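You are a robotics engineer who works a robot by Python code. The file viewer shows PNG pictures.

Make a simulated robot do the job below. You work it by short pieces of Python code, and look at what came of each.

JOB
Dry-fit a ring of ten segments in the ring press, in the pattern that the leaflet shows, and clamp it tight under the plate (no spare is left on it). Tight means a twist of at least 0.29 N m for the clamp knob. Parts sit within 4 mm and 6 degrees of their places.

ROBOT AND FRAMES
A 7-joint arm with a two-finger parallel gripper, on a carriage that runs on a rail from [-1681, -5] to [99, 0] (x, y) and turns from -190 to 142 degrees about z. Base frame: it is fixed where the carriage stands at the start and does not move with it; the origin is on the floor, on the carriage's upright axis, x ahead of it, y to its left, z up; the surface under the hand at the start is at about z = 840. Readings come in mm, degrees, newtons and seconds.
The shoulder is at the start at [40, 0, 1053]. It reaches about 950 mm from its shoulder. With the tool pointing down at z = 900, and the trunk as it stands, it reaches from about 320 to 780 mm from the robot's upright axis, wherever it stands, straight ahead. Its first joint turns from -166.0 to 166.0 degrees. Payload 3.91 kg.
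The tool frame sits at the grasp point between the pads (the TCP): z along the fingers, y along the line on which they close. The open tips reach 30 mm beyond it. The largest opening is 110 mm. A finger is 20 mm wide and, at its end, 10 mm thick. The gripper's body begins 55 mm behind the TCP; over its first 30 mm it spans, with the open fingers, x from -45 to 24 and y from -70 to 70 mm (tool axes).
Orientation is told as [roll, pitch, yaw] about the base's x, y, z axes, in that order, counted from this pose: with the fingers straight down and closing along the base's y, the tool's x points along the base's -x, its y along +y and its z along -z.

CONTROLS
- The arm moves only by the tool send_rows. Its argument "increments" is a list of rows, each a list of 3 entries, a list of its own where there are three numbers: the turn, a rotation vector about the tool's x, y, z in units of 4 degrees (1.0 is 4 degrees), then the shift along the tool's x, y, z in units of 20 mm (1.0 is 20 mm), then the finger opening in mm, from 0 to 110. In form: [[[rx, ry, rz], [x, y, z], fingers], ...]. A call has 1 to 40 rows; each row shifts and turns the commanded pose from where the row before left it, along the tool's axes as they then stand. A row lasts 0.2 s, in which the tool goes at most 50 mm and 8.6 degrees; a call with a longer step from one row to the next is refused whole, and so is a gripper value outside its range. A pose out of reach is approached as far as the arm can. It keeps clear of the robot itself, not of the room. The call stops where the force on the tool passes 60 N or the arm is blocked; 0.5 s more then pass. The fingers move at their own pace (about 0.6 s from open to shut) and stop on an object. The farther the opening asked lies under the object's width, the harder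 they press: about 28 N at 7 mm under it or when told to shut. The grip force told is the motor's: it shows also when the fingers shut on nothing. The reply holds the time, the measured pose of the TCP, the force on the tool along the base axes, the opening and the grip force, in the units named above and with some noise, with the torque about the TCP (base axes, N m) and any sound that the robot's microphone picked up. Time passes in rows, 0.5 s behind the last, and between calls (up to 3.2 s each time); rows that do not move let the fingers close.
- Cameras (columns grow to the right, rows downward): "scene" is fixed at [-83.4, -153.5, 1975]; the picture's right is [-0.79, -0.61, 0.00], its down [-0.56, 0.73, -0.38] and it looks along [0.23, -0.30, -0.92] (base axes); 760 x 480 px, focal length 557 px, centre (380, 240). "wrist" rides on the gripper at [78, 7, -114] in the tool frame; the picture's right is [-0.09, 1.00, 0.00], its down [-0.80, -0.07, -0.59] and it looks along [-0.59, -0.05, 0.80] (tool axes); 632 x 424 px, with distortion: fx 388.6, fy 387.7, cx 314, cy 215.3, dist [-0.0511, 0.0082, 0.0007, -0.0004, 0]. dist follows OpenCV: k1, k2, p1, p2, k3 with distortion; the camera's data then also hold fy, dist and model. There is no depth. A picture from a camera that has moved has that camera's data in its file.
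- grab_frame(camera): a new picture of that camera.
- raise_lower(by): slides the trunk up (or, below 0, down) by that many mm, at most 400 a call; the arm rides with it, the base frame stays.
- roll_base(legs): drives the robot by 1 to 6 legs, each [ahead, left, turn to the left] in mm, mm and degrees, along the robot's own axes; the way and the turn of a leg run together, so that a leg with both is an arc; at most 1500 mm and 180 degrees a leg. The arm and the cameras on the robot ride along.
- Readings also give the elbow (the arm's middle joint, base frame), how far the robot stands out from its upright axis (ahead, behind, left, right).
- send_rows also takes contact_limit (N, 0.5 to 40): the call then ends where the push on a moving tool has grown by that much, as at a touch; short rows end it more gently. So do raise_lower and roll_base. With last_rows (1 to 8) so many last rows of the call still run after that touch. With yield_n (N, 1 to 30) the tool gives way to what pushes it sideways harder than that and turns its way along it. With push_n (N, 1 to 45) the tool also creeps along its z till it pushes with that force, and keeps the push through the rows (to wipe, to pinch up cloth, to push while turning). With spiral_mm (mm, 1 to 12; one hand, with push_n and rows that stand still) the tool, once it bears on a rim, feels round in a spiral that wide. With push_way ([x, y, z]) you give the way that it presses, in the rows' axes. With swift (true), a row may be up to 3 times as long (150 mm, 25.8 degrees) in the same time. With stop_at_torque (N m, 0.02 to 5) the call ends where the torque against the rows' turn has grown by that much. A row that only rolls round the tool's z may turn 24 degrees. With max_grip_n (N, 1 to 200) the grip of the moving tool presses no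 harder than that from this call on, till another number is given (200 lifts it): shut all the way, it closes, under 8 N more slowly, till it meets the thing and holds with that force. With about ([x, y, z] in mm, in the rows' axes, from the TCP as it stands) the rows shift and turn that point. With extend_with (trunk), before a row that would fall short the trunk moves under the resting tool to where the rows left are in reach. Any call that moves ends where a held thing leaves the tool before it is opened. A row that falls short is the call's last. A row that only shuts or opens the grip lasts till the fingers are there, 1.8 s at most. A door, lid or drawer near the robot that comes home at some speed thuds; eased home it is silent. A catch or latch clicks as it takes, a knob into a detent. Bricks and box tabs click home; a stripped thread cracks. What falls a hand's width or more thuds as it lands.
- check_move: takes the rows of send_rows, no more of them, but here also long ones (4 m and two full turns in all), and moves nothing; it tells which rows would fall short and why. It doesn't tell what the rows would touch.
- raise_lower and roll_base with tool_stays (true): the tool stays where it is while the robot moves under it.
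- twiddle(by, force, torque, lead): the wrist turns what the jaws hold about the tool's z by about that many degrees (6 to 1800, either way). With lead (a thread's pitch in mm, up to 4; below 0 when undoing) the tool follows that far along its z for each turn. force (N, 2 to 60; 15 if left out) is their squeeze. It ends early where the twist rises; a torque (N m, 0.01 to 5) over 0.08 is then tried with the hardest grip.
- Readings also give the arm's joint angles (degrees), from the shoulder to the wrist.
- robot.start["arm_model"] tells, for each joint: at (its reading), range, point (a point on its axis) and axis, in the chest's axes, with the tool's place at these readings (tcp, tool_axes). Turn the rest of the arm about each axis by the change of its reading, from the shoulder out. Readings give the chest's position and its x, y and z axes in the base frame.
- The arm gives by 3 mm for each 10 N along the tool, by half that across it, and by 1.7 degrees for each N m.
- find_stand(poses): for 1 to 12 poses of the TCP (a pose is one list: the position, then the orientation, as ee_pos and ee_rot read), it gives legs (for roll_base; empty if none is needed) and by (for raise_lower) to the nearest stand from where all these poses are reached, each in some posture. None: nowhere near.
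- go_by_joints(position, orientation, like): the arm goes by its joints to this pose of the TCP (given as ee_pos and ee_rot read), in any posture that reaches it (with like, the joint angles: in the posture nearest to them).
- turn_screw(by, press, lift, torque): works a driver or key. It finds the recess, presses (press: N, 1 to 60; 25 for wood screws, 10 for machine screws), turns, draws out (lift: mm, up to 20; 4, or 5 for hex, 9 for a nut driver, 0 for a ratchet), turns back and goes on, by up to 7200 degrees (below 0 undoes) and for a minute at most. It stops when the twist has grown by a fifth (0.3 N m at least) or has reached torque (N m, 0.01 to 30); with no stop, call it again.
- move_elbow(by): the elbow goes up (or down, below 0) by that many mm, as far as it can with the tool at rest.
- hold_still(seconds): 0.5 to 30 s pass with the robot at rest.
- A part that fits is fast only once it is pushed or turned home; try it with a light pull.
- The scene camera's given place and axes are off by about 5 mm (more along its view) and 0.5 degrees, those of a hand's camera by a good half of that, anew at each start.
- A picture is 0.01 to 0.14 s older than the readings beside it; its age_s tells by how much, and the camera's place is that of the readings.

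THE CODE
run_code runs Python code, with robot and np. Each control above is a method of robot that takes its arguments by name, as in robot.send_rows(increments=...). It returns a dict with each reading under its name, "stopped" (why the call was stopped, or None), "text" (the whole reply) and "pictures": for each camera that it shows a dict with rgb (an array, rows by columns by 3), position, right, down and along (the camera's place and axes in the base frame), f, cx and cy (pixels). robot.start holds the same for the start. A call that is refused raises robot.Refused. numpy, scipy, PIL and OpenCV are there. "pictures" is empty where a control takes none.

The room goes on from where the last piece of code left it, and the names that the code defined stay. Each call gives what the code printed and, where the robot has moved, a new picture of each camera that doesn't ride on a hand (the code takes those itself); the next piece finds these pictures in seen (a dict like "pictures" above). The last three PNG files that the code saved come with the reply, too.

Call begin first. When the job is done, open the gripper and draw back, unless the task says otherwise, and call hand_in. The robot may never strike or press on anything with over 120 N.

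Request:
begin()

```text
The code runs in /workdir/runs/start0.
t: 0.0
ee_pos: [-61.4, -411.4, 1180.2]
ee_rot: [0.0, 0.0, 0.0]
force: [-0.5, -0.3, -0.2]
torque: [0.0, 0.02, 0.0]
opening: 109.9
grasp_force: 0.1
joint angles: [106.8, 4.3, 3.2, 98.7, -0.3, 76.9, -103.5]
elbow: [22.8, -62.0, 1428.8]
trunk travel left (down, up): [-498.0, 92.0]
robot x, y, heading: [0.3, 0.8, 0.2]
stands out: [310.0, 1891.0, 220.0, 483.0]
chest position: [0.5, -0.2, 1052.7]
chest axes: [[1.0, 0.0, 0.0], [0.0, 1.0, 0.0], [0.0, 0.0, 1.0]]
at 0 s; pictures: scene
```

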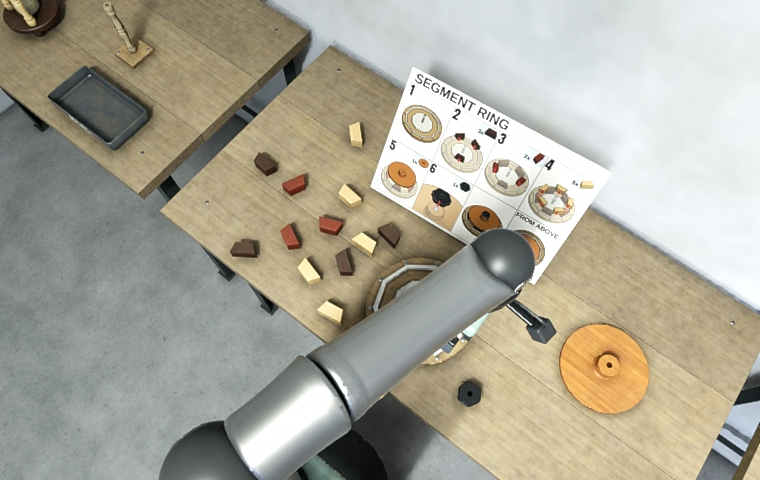

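```python
from PIL import Image
import cv2, json
print(robot.start.keys())
print(robot.start['arm_model'])
r=robot.grab_frame(camera='wrist')
print(r['text'])
p=r['pictures']['wrist']
print({k:v for k,v in p.items() if k!='rgb'})
Image.fromarray(p['rgb']).resize((1264,848),Image.LANCZOS).save('w.png')
s=robot.start['pictures']['scene']
print({k:v for k,v in s.items() if k!='rgb'})
Image.fromarray(s['rgb'][40:300,350:630]).resize((1120,1040),Image.LANCZOS).save('s.png')
```

```text
dict_keys(['stopped', 'text', 't', 'ee_pos', 'ee_rot', 'force', 'torque', 'opening', 'grasp_force', 'joint angles', 'elbow', 'trunk travel left (down, up)', 'robot x, y, heading', 'stands out', 'chest position', 'chest axes', 'pictures', 'arm_model'])
{'at': [106.83, 4.33, 3.25, 98.75, -0.25, 76.93, -103.54], 'range': [[-164.0, 164.0], [-84.0, 118.0], [-147.0, 147.0], [2.0, 147.0], [-164.0, 164.0], [-115.0, 115.0], [-172.0, 172.0]], 'point': [[40.0, 0.0, -160.0], [40.0, 0.0, 0.0], [37.5, -8.2, 113.7], [22.9, -64.1, 376.1], [-5.6, -181.4, 386.8], [-61.4, -413.3, 331.5], [-61.4, -413.3, 261.5]], 'axis': [[0.0, 0.0, -1.0], [0.9572, -0.2896, 0.0], [-0.0218, -0.0722, 0.9972], [0.972, -0.235, 0.0043], [-0.228, -0.9471, -0.2261], [0.9722, -0.234, -0.0001], [-0.0001, -0.0001, -1.0]], 'slides': [False, False, False, False, False, False, False], 'tcp': [-61.4, -413.3, 126.5], 'tool_axes': [[-1.0, 0.0, 0.0001], [0.0, 1.0, -0.0001], [-0.0001, -0.0001, -1.0]]}
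taken
{'position': array([-139.6, -406.9, 1293. ]), 'right': array([ 8.800e-02,  9.961e-01, -6.000e-04]), 'down': array([ 0.8019, -0.0705,  0.5932]), 'along': array([ 0.5909, -0.0527, -0.805 ]), 'f': 388.6, 'cx': 314.0, 'cy': 215.3, 'fy': 387.7, 'dist': array([-0.0511,  0.0082,  0.0007, -0.0004,  0.    ]), 'model': 'radial', 'age_s': 0.031}
{'position': array([ -83.4, -153.5, 1975. ]), 'right': array([-0.7924, -0.61  ,  0.    ]), 'down': array([-0.5636,  0.732 , -0.3828]), 'along': array([ 0.2335, -0.3033, -0.9238]), 'f': 557.3, 'cx': 380.0, 'cy': 240.0, 'age_s': 0.028}
at 0 s; pictures: w.png, s.png
```

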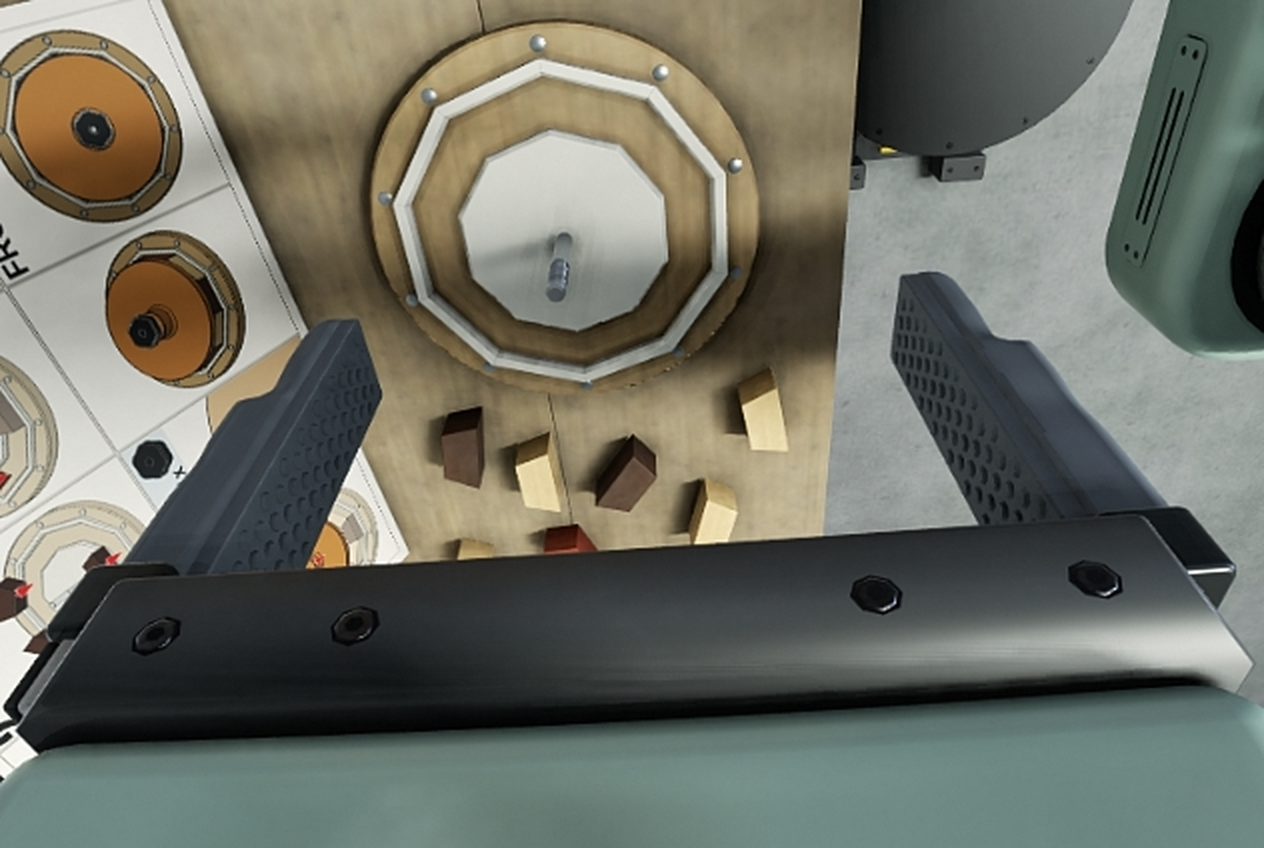

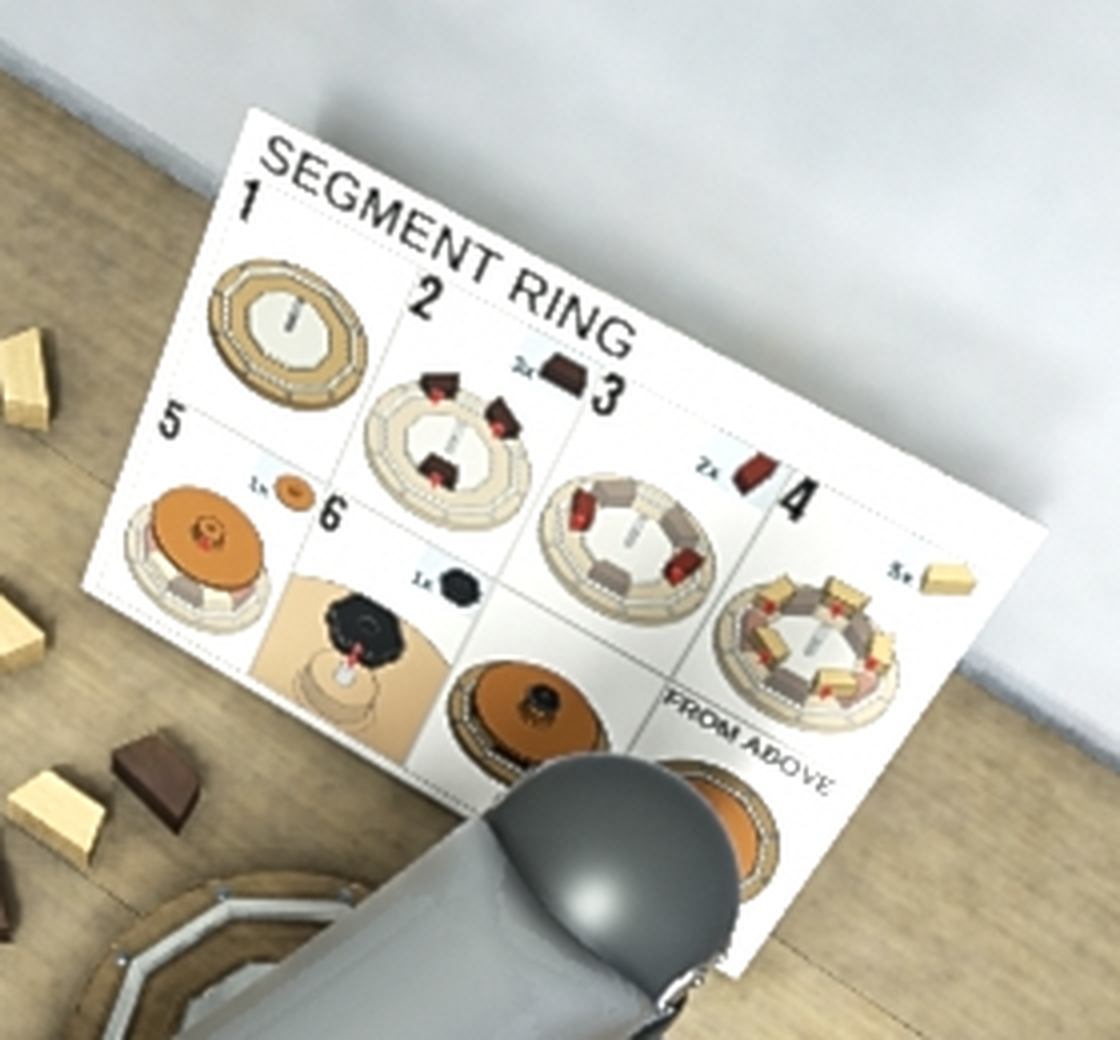

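```python
from scipy.spatial.transform import Rotation as Rot
R0=np.diag([-1.,1,-1])
def Rm(rpy): return Rot.from_euler('xyz',rpy,degrees=True).as_matrix()@R0
def rpy_of(R): return Rot.from_matrix(R@R0).as_euler('xyz',degrees=True)
def ray(p,u,v):
    if 'dist' in p:
        K=np.array([[p['f'],0,p['cx']],[0,p['fy'],p['cy']],[0,0,1]])
        x,y=cv2.undistortPoints(np.array([[[u,v]]],float),K,np.array(p['dist'],float))[0,0]
    else: x,y=(u-p['cx'])/p['f'],(v-p['cy'])/p['f']
    d=np.array(p['along'])+x*np.array(p['right'])+y*np.array(p['down'])
    return d/np.linalg.norm(d)
def bp(p,u,v,z):
    d=ray(p,u,v); o=np.array(p['position'])
    return o+d*(z-o[2])/d[2]
def proj(p,P):
    P=np.atleast_2d(P).astype(float)-np.array(p['position'])
    c=np.stack([P@p['right'],P@p['down'],P@p['along']],1)
    if 'dist' in p:
        K=np.array([[p['f'],0,p['cx']],[0,p['fy'],p['cy']],[0,0,1]])
        return cv2.projectPoints(c,np.zeros(3),np.zeros(3),K,np.array(p['dist'],float))[0][:,0]
    return np.stack([p['cx']+p['f']*c[:,0]/c[:,2],p['cy']+p['f']*c[:,1]/c[:,2]],1)
np.set_printoptions(precision=1,suppress=True,linewidth=150)
S0=s; W0=p
for n,(u,v,z) in dict(knob=(469,393,860),plate=(604,368,850),leafBL=(371,187,840),leafBR=(534,284,840),y1=(356,134,855),d1=(265,163,855),r1=(294,184,855),y2=(349,195,855),d2=(244,248,855),r2=(290,236,855),r3=(330,225,855),y3=(364,243,855),d3=(389,234,855),d4=(344,262,855),y4=(309,271,855),y5=(331,312,855),c1=(161,210,840),c2=(331,46,840)).items():
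    print(n,bp(s,u,v,z))
print('press',bp(p,282,118,855), bp(p,186,110,852), bp(p,380,100,852))
print(robot.start['text'])
```

```text
knob [-135.2 -370.   860. ]
plate [-321.9 -576.4  850. ]
leafBL [ 300.2 -617.9  840. ]
leafBR [-119.  -646.1  840. ]
y1 [ 409.9 -701.3  855. ]
d1 [ 527.3 -511.7  855. ]
r1 [ 438.3 -511.2  855. ]
y2 [ 321.9 -565.5  855. ]
d2 [ 421.3 -327.   855. ]
r2 [ 361.1 -408.9  855. ]
r3 [ 308.6 -482.4  855. ]
y3 [ 222.9 -494.4  855. ]
d3 [ 192.8 -544.5  855. ]
d4 [ 229.7 -433.8  855. ]
y4 [ 275.8 -372.6  855. ]
y5 [ 181.7 -332.   855. ]
c1 [ 639.5 -282.9  840. ]
c2 [ 633.5 -877.8  840. ]
press [  35.5 -460.7  855. ] [  16.1 -573.   852. ] [  24.6 -344.6  852. ]
t: 0.0
ee_pos: [-61.4, -411.4, 1180.2]
ee_rot: [0.0, 0.0, 0.0]
force: [-0.5, -0.3, -0.2]
torque: [0.0, 0.02, 0.0]
opening: 109.9
grasp_force: 0.1
joint angles: [106.8, 4.3, 3.2, 98.7, -0.3, 76.9, -103.5]
elbow: [22.8, -62.0, 1428.8]
trunk travel left (down, up): [-498.0, 92.0]
robot x, y, heading: [0.3, 0.8, 0.2]
stands out: [310.0, 1891.0, 220.0, 483.0]
chest position: [0.5, -0.2, 1052.7]
chest axes: [[1.0, 0.0, 0.0], [0.0, 1.0, 0.0], [0.0, 0.0, 1.0]]
at 0 s; pictures: none, as the robot has not moved
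```

```python
class St: pass
st=St(); st.r=robot.start; st.grip=110
def upd(r):
    if 'ee_pos' in r: st.r=r
    return r
def pose(): return np.array(st.r['ee_pos'],float),Rm(st.r['ee_rot'])
def rows_to(P,R,P1,R1,g,step=40,astep=8,nmin=1):
    rv=Rot.from_matrix(R.T@R1).as_rotvec()
    n=int(max(nmin,np.ceil(np.linalg.norm(P1-P)/step),np.ceil(np.degrees(np.linalg.norm(rv))/astep)))
    rows=[];Rc=R.copy();d=(P1-P)/n;dR=Rot.from_rotvec(rv/n).as_matrix()
    for i in range(n):
        rows.append([list(map(float,np.degrees(rv/n)/4)),list(map(float,Rc.T@d/20)),float(g)])
        Rc=Rc@dR
    return rows
def brief(r):
    print('t',r['t'],'pos',r['ee_pos'],'rot',r['ee_rot'],'F',r['force'],'T',r['torque'],'op',r['opening'],'gf',r['grasp_force'],'stop',r['stopped'])
def goto(P1=None,rpy=None,g=None,step=40,astep=8,still=0,quiet=False,check=False,**kw):
    P,R=pose()
    P1=P if P1 is None else np.array(P1,float)
    R1=R if rpy is None else Rm(rpy)
    if g is not None: st.grip=g
    rows=rows_to(P,R,P1,R1,st.grip,step,astep)+[[[0,0,0],[0,0,0],float(st.grip)]]*still
    if check: return robot.check_move(increments=rows)
    while rows:
        r=upd(robot.send_rows(increments=rows[:40],**kw)); rows=rows[40:]
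        if r['stopped']: break
    if not quiet: brief(r)
    return r
def wrist(name=None,scale=2):
    p=robot.grab_frame(camera='wrist')['pictures']['wrist']
    if name: Image.fromarray(p['rgb']).resize((632*scale,424*scale),Image.LANCZOS).save(name)
    return p
print(goto([90,-470,1180],[0,0,-90],check=True)['text'])
print(goto([90,-470,1180],[-15,0,-90],check=True)['text'])
```

```text
every row is in reach
every row is in reach
at 0 s; pictures: scene
```

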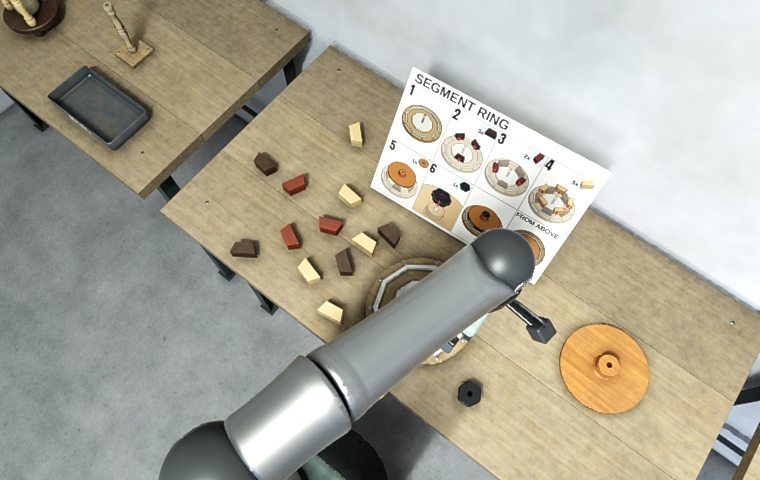

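```python
r=goto([90,-500,1170],[0,-20,-90])
print(r['joint angles'])
L1=wrist()
Image.fromarray(L1['rgb'][::-1,::-1]).resize((1264,848),Image.LANCZOS).save('w.png')
```

```text
t 2.9 pos [91.8, -500.8, 1168.9] rot [0.2, -20.2, -90.2] F [-0.2, -0.1, -0.8] T [-0.01, 0.0, 0.0] op 109.9 gf 0.0 stop None
[87.5, 5.8, 4.5, 100.5, -3.3, 53.6, 8.5]
at 3 s; pictures: scene, w.png
```

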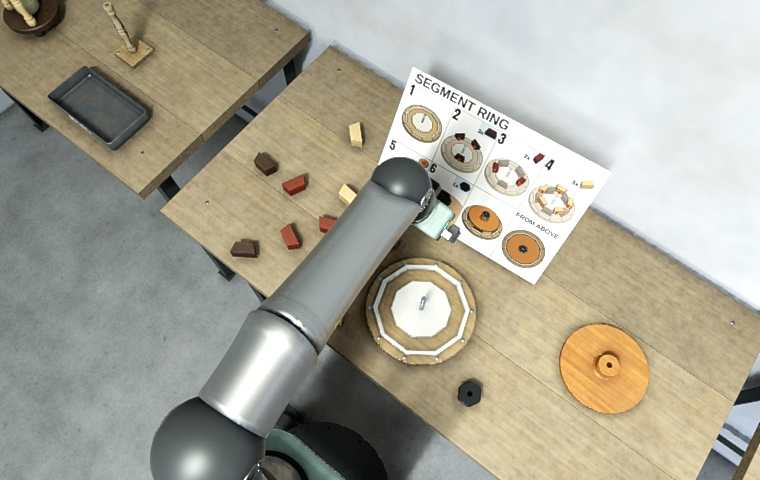

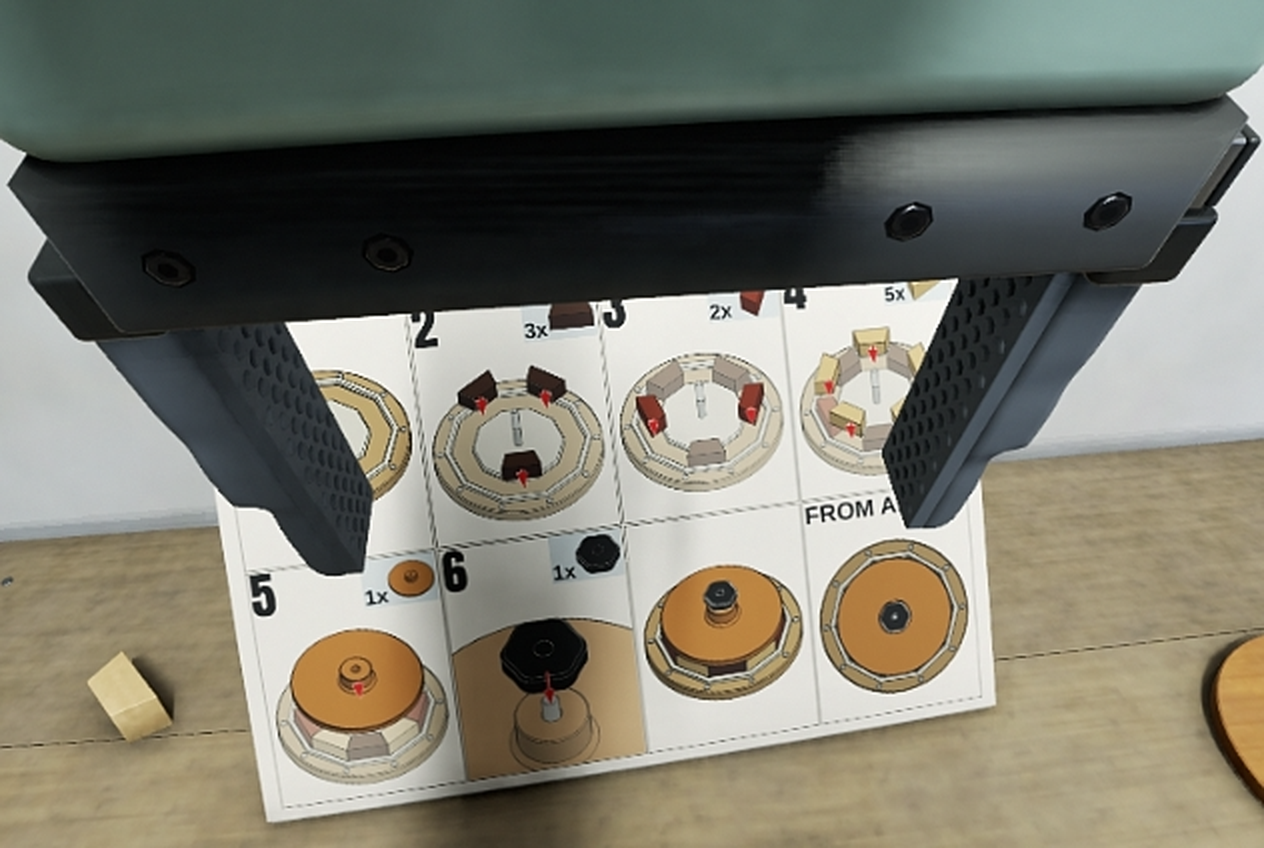

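```python
S1=seen['scene']
for z in (950,1000,1050,1100):
    a=bp(S1,414,67,z);b=bp(S1,611,171,z)
    print(z,a,b,np.linalg.norm(a-b),np.linalg.norm(a-bp(S1,371,187,840)))
print(L1['position'])
im=Image.fromarray(L1['rgb'][::-1,::-1][140:280,200:480]).resize((1400,700),Image.LANCZOS); im.save('w.png')
```

```text
950 [ 375.1 -876.4  950. ] [-112.8 -909.9  950. ] 489.13047426692293 290.8233452937136
1000 [ 352.8 -841.2 1000. ] [-111.4 -873.  1000. ] 465.2704511319511 279.6986980350038
1050 [ 330.4 -805.9 1050. ] [-110.  -836.1 1050. ] 441.4104279969793 283.5003064033534
1100 [ 308.  -770.6 1100. ] [-108.5 -799.2 1100. ] 417.55040486200744 301.6643901967608
[  98.1 -388.7 1248.5]
at 3 s; pictures: w.png
```

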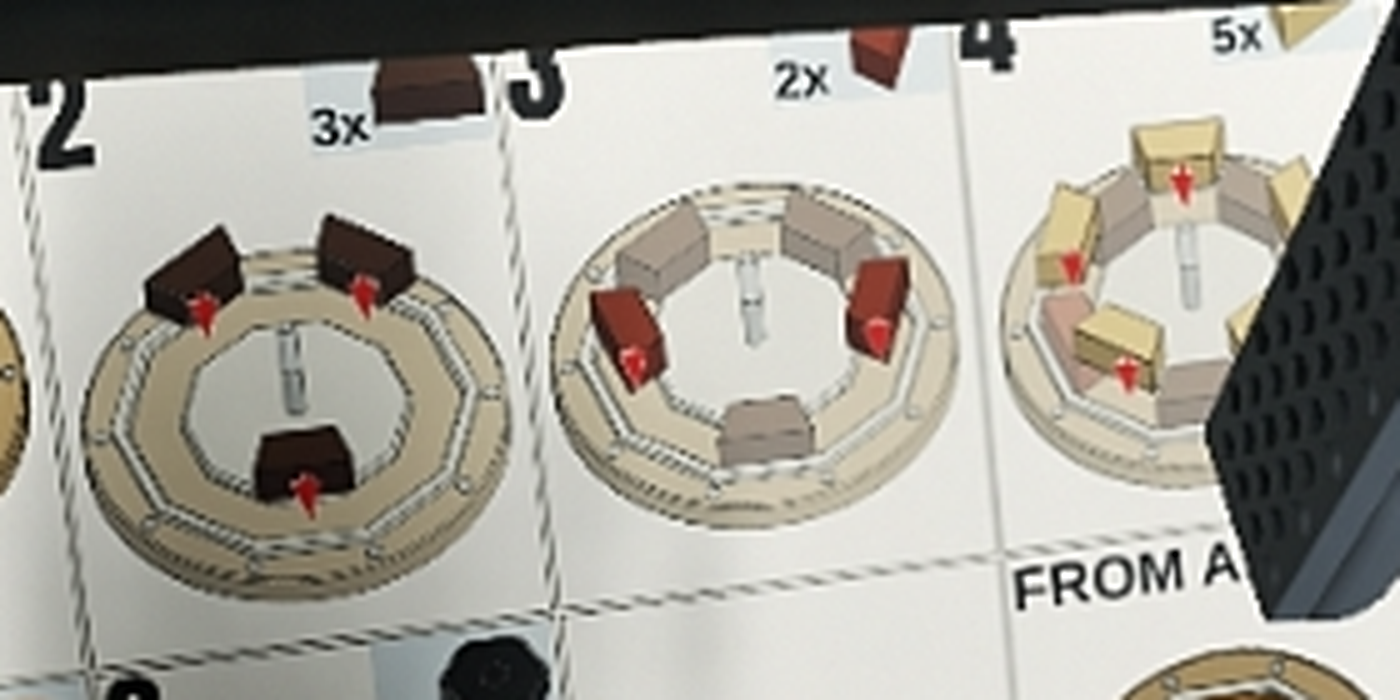

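```python
r=goto([10,-600,1130],[0,-38,-90])
L2=wrist()
Image.fromarray(L2['rgb'][::-1,::-1]).resize((1264,848),Image.LANCZOS).save('w.png')
r=goto([170,-590,1130],[0,-38,-90])
L3=wrist()
Image.fromarray(L3['rgb'][::-1,::-1]).resize((1264,848),Image.LANCZOS).save('w2.png')
```

```text
t 4.2 pos [8.8, -600.8, 1131.8] rot [-0.2, -37.9, -89.9] F [0.1, 0.3, 0.6] T [-0.03, -0.01, -0.03] op 109.9 gf 0.1 stop None
t 5.7 pos [171.1, -590.5, 1126.2] rot [-0.3, -37.9, -89.9] F [-0.3, -0.6, -0.2] T [-0.01, 0.03, 0.02] op 109.9 gf 0.1 stop None
at 6 s; pictures: scene, w.png, w2.png
```

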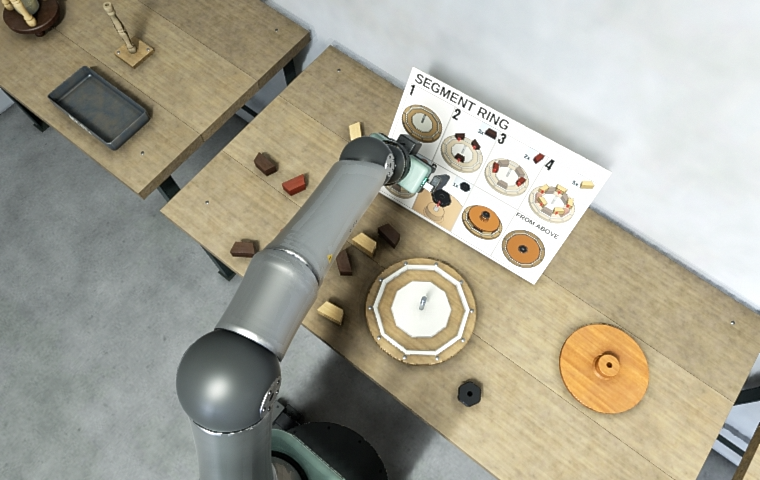

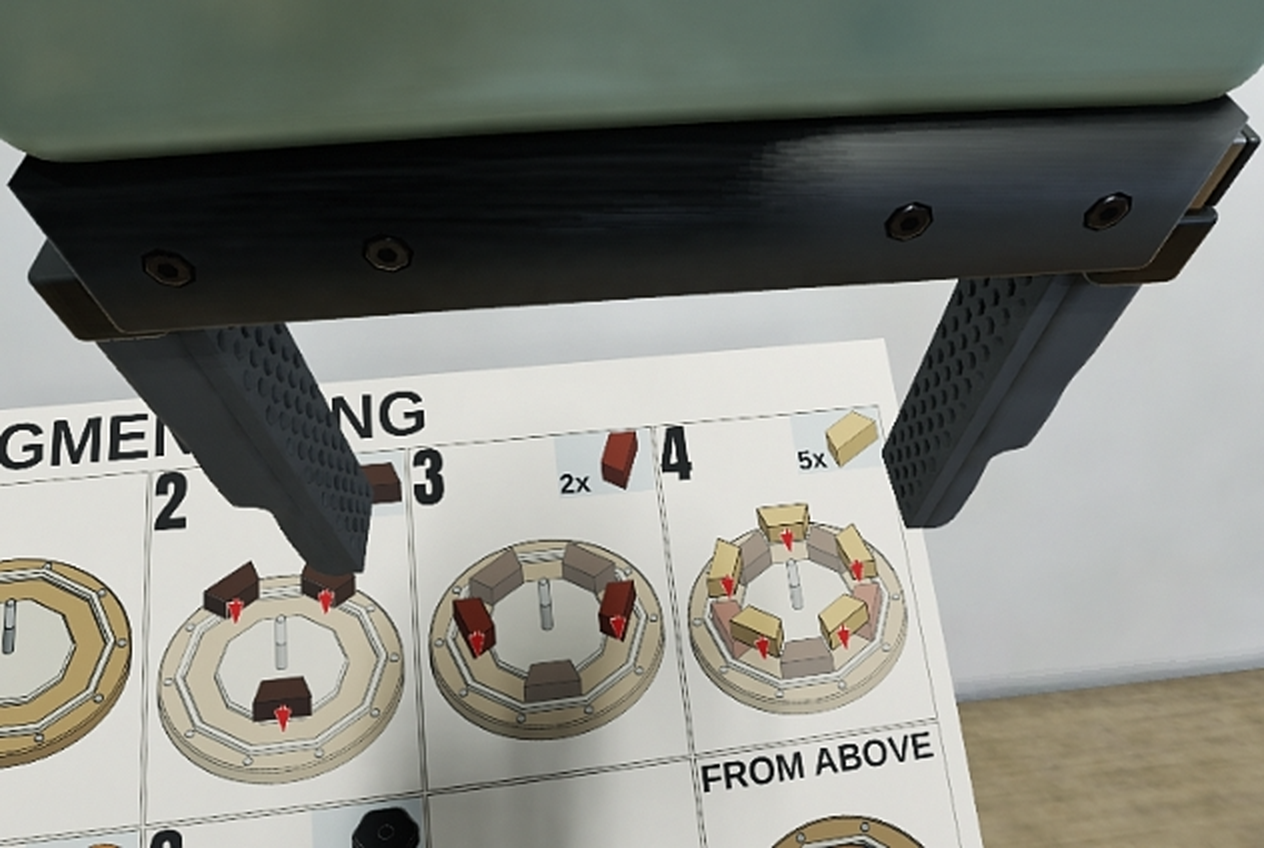

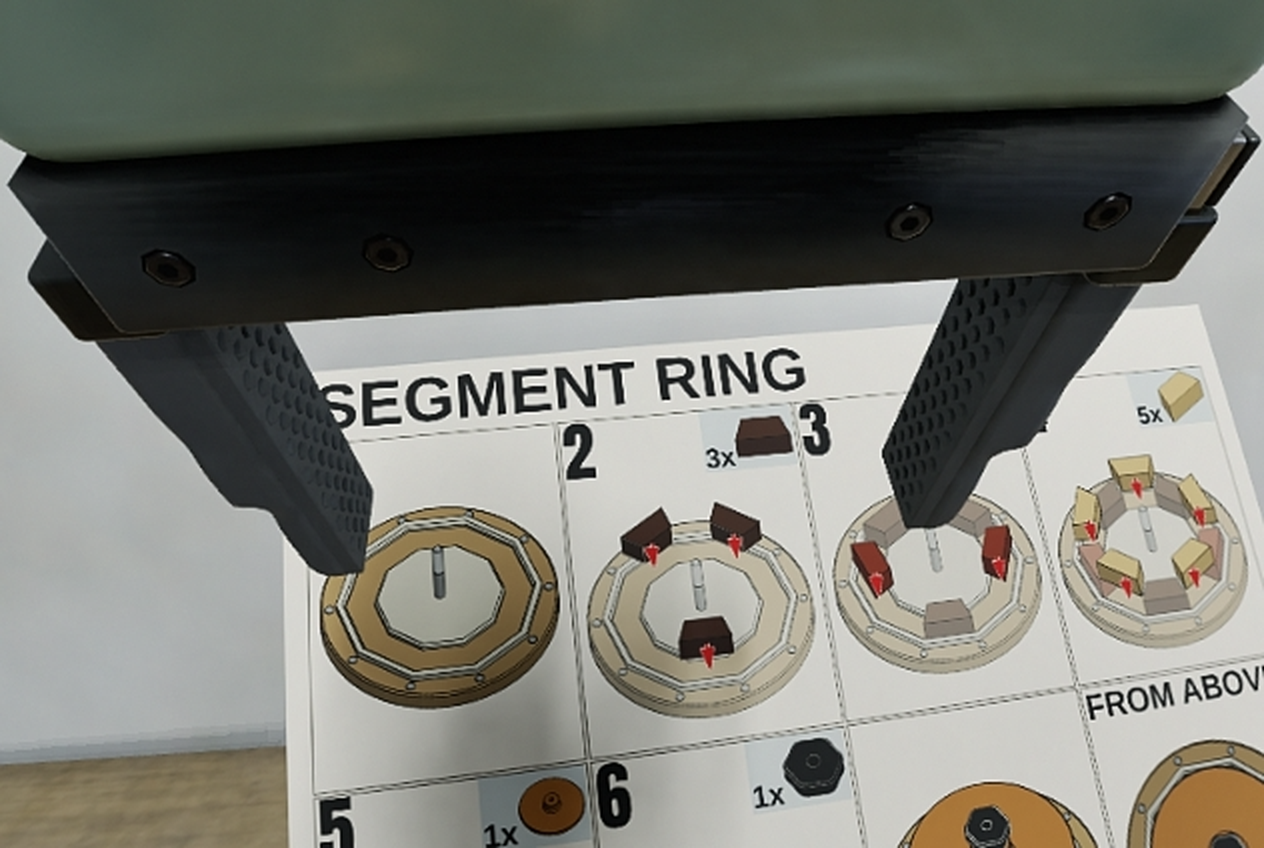

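```python
brief(upd(robot.hold_still(seconds=0.5)))
r=goto([100,-480,1150],[0,0,-90])
r=goto([30,-470,1010],[0,0,-90],still=2)
brief(upd(robot.hold_still(seconds=0.5)))
print(r['joint angles'],r['chest position'])
P1=wrist('w.png')
```

```text
t 6.2 pos [171.0, -590.5, 1126.4] rot [-0.3, -37.9, -89.9] F [0.5, 0.1, -0.2] T [-0.01, -0.03, -0.02] op 109.9 gf 0.0 stop None
t 7.7 pos [98.8, -478.7, 1152.4] rot [0.5, -0.2, -89.9] F [0.6, 0.2, 0.2] T [0.0, 0.02, 0.01] op 109.9 gf 0.0 stop None
t 9.1 pos [30.3, -470.8, 1008.5] rot [-0.4, 0.2, -89.8] F [0.0, -0.6, 0.1] T [-0.01, -0.03, 0.0] op 109.9 gf 0.2 stop None
t 9.6 pos [30.7, -470.8, 1009.0] rot [-0.4, 0.2, -89.8] F [-0.1, -0.4, -0.2] T [0.01, -0.03, -0.03] op 109.9 gf 0.0 stop None
[90.3, 19.2, -1.0, 107.5, -0.1, 53.6, -1.3] [0.5, -0.3, 1052.7]
at 10 s; pictures: scene, w.png
```

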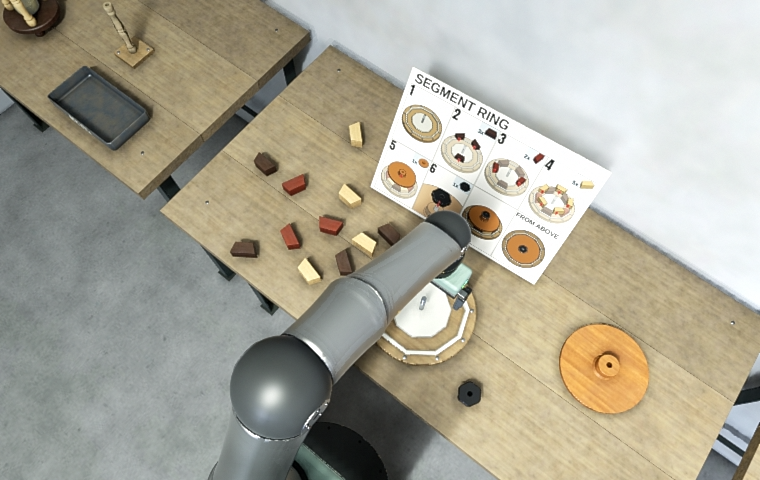

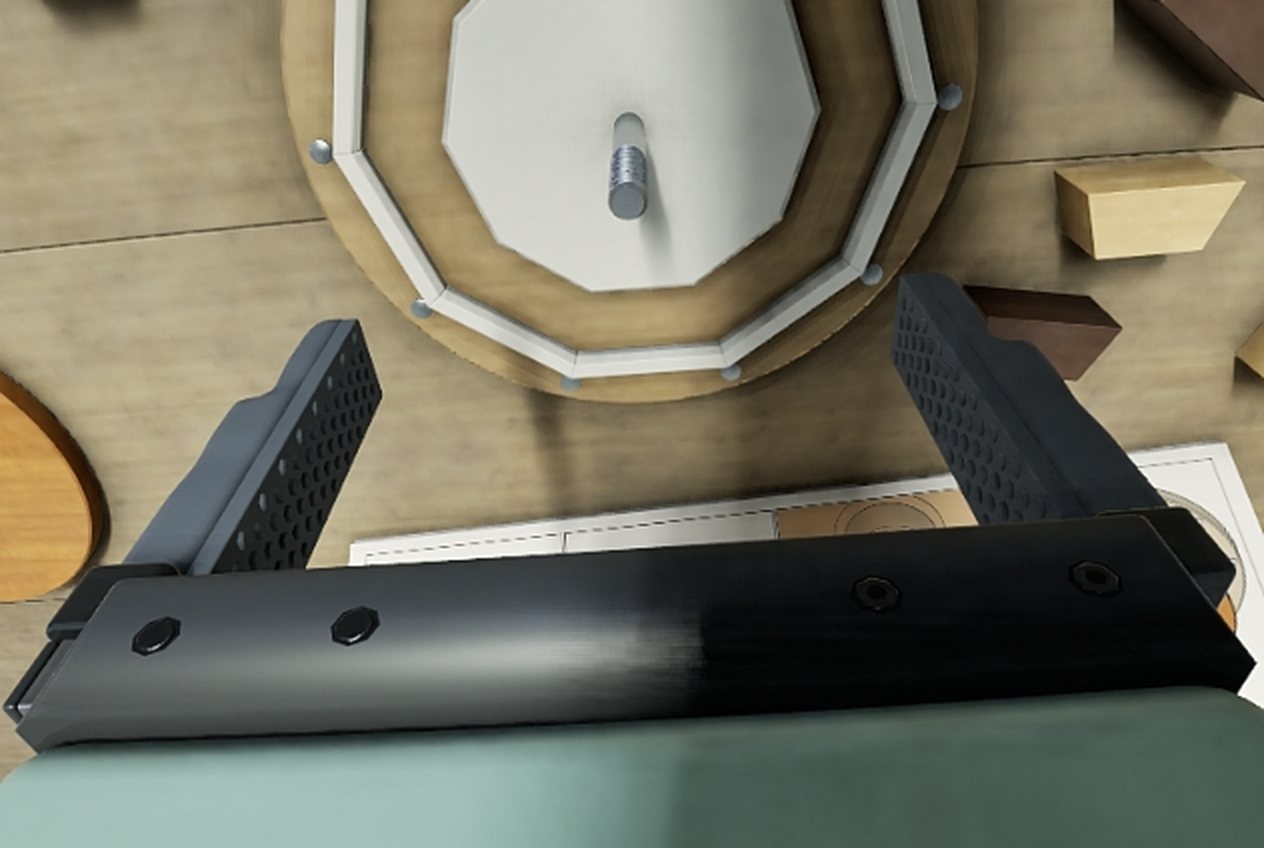

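```python
CAMT=np.array([78,7,-114.])
views=[]
def snap(name=None):
    r=upd(robot.hold_still(seconds=0.5))
    p=wrist(name); P,R=pose(); p['P']=P;p['R']=R;p['q']=r['joint angles']
    return p
def look_at(T,yaw,dist,pitch=0,row=130):
    # TCP pose so that target T appears near (314,row)
    R=Rm([0,pitch,yaw])
    al=np.array([-0.5909,-0.0527,0.805]);dn=np.array([-0.8019,-0.0705,-0.5932])
    d=al+dn*(row-215)/388; d/=np.linalg.norm(d)
    return np.array(T)-R@(CAMT+d*dist),[0,pitch,yaw]
C=[33,-458,860]
for yaw,dist,pitch in [(-90,380,10),(-30,380,0),(20,370,0),(-150,380,0),(-200,370,0)]:
    P,rpy=look_at(C,yaw,dist,pitch)
    print(P,rpy,goto(P,rpy,check=True)['text'])
```

```text
[  39.8 -423.5 1102.7] [0, 10, -90] every row is in reach
[ -29.5 -414.  1093.1] [0, 0, -30] every row is in reach
[ -36.9 -476.6 1083.9] [0, 0, 20] every row is in reach
[ 102.3 -425.8 1093.1] [0, 0, -150] every row is in reach
[  98.5 -488.7 1083.9] [0, 0, -200] every row is in reach
at 10 s; pictures: scene
```

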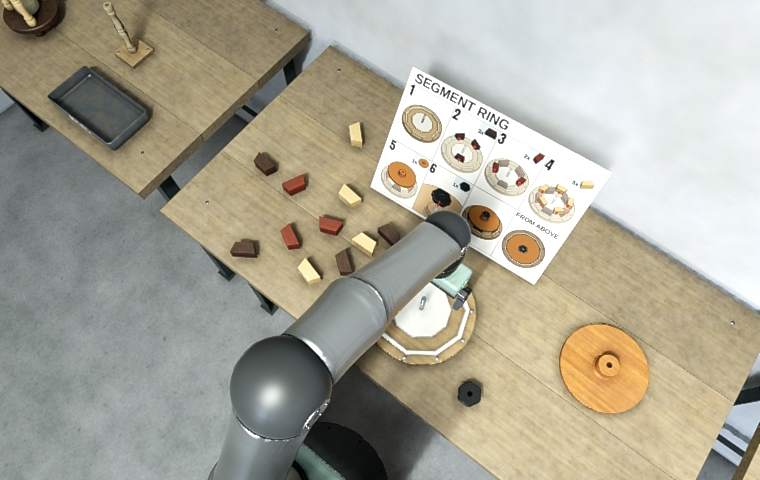

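```python
for yaw,dist,pitch in [(-90,330,10),(-30,330,0),(20,330,0),(-90,330,-20),(-150,330,0),(-200,330,0)]:
    P,rpy=look_at(C,yaw,dist,pitch)
    goto(P,rpy)
    views.append(snap())
def montage(ims,name,cols=2,scale=1):
    h,w=ims[0].shape[:2]; rows=(len(ims)+cols-1)//cols
    M=np.zeros((rows*h,cols*w,3),np.uint8)
    for i,im in enumerate(ims): M[i//cols*h:i//cols*h+h,i%cols*w:i%cols*w+w]=im
    Image.fromarray(M).resize((int(M.shape[1]*scale),int(M.shape[0]*scale)),Image.LANCZOS).save(name)
montage([v['rgb'][:300] for v in views],'m.png',2,1.2)
for v in views: print(v['R'].T@(v['position']-v['P']), np.round(v['R'].T@v['along']*100,2), v['q'])
```

```text
t 10.4 pos [37.6, -434.7, 1054.5] rot [0.3, 9.8, -90.1] F [-0.3, -0.2, -0.8] T [0.0, 0.0, 0.03] op 109.9 gf 0.0 stop None
t 12.8 pos [-14.1, -426.3, 1047.1] rot [0.0, 0.2, -29.7] F [0.4, 0.3, -0.5] T [0.02, 0.0, -0.02] op 109.9 gf 0.1 stop None
t 15.1 pos [-23.0, -472.8, 1048.5] rot [0.2, -0.2, 20.0] F [0.9, 0.6, 0.1] T [-0.01, -0.02, 0.01] op 109.9 gf 0.1 stop None
t 18.8 pos [36.7, -341.2, 1015.2] rot [0.0, -20.0, -89.8] F [0.1, 0.0, 0.1] T [0.04, 0.03, -0.01] op 109.9 gf 0.1 stop None
t 21.3 pos [85.9, -435.2, 1048.7] rot [0.0, -0.3, -150.4] F [-0.1, -0.8, 0.7] T [-0.02, 0.01, 0.02] op 109.9 gf 0.0 stop None
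t 23.5 pos [83.2, -481.7, 1046.1] rot [0.0, 0.1, 159.7] F [0.1, 0.3, -0.3] T [0.0, 0.0, -0.01] op 109.9 gf 0.0 stop None
[  77.7    6.2 -114.5] [-59.   -5.2  80.5] [89.5, 16.1, -1.3, 104.6, 0.5, 69.3, -0.9]
[  77.7    6.8 -113.4] [-59.5  -5.1  80.2] [99.0, 10.8, 2.1, 112.7, -0.8, 56.5, -66.6]
[  78.2    7.5 -112.3] [-59.2  -5.1  80.5] [107.0, 17.4, 11.3, 103.7, -3.8, 59.5, -114.2]
[  77.     7.6 -115. ] [-59.1  -5.4  80.5] [105.2, -7.5, 13.7, 142.0, 5.3, 25.4, -5.8]
[  77.2    6.5 -113.2] [-59.2  -5.2  80.4] [100.3, 12.3, 18.5, 111.2, -4.8, 57.1, 70.7]
[  77.9    4.8 -113.5] [-59.2  -5.3  80.4] [94.4, 18.3, 11.6, 102.7, -4.1, 59.5, 118.7]
at 24 s; pictures: scene, m.png
```

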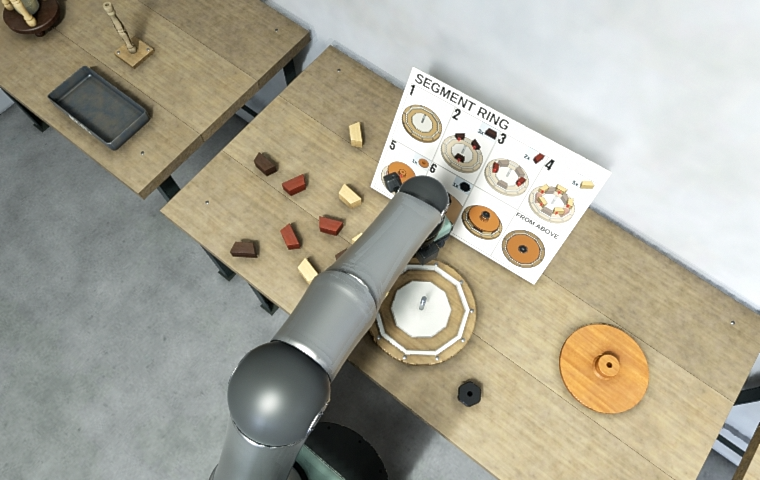

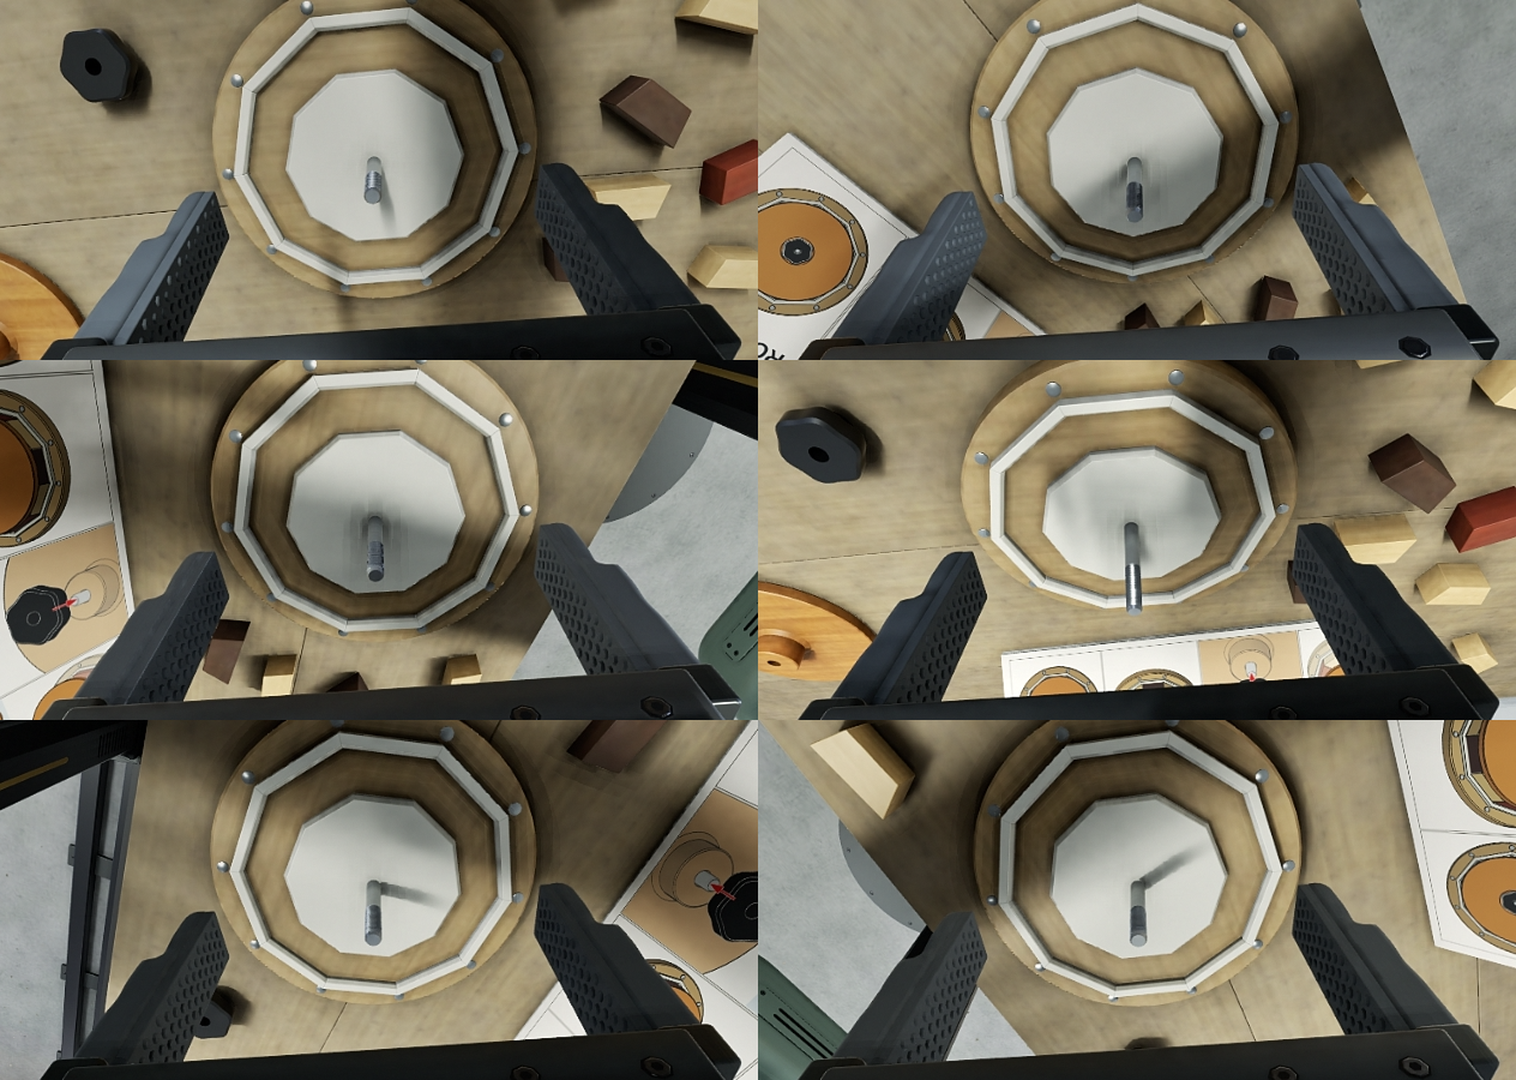

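```python
np.set_printoptions(precision=2,suppress=True,linewidth=150)
for i in range(6):
    r=upd(robot.hold_still(seconds=0.5)); p=wrist()
    print(r['ee_pos'],r['ee_rot'],p['position'],np.array(p['along'])*100,r['joint angles'],r['robot x, y, heading'])
Image.fromarray(views[3]['rgb'][0:240,150:470]).resize((1440,1080),Image.BICUBIC).save('w.png')
Image.fromarray(views[0]['rgb'][0:260,150:470]).resize((1280,1040),Image.BICUBIC).save('w2.png')
```

```text
[83.3, -481.4, 1046.1] [-0.1, 0.1, 160.0] [ 154.6 -512.7 1159.7] [-53.68  25.27 -80.5 ] [94.4, 18.3, 11.6, 102.7, -4.1, 59.5, 118.7] [0.3, 0.8, 0.2]
[83.3, -481.4, 1046.1] [-0.1, 0.1, 160.0] [ 154.6 -512.7 1159.7] [-53.68  25.27 -80.5 ] [94.4, 18.3, 11.6, 102.7, -4.1, 59.5, 118.7] [0.3, 0.8, 0.2]
[83.3, -481.4, 1046.1] [-0.1, 0.1, 160.0] [ 154.6 -512.7 1159.7] [-53.68  25.27 -80.5 ] [94.4, 18.3, 11.6, 102.7, -4.1, 59.5, 118.7] [0.3, 0.8, 0.2]
[83.3, -481.4, 1046.1] [-0.1, 0.1, 160.0] [ 154.6 -512.7 1159.7] [-53.68  25.27 -80.5 ] [94.4, 18.3, 11.6, 102.7, -4.1, 59.5, 118.7] [0.3, 0.8, 0.2]
[83.3, -481.4, 1046.1] [-0.1, 0.1, 160.0] [ 154.6 -512.7 1159.7] [-53.68  25.27 -80.5 ] [94.4, 18.3, 11.6, 102.7, -4.1, 59.5, 118.7] [0.3, 0.8, 0.2]
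[83.3, -481.4, 1046.1] [-0.1, 0.1, 160.0] [ 154.6 -512.7 1159.7] [-53.68  25.27 -80.5 ] [94.4, 18.3, 11.6, 102.7, -4.1, 59.5, 118.7] [0.3, 0.8, 0.2]
at 27 s; pictures: scene, w.png, w2.png
```

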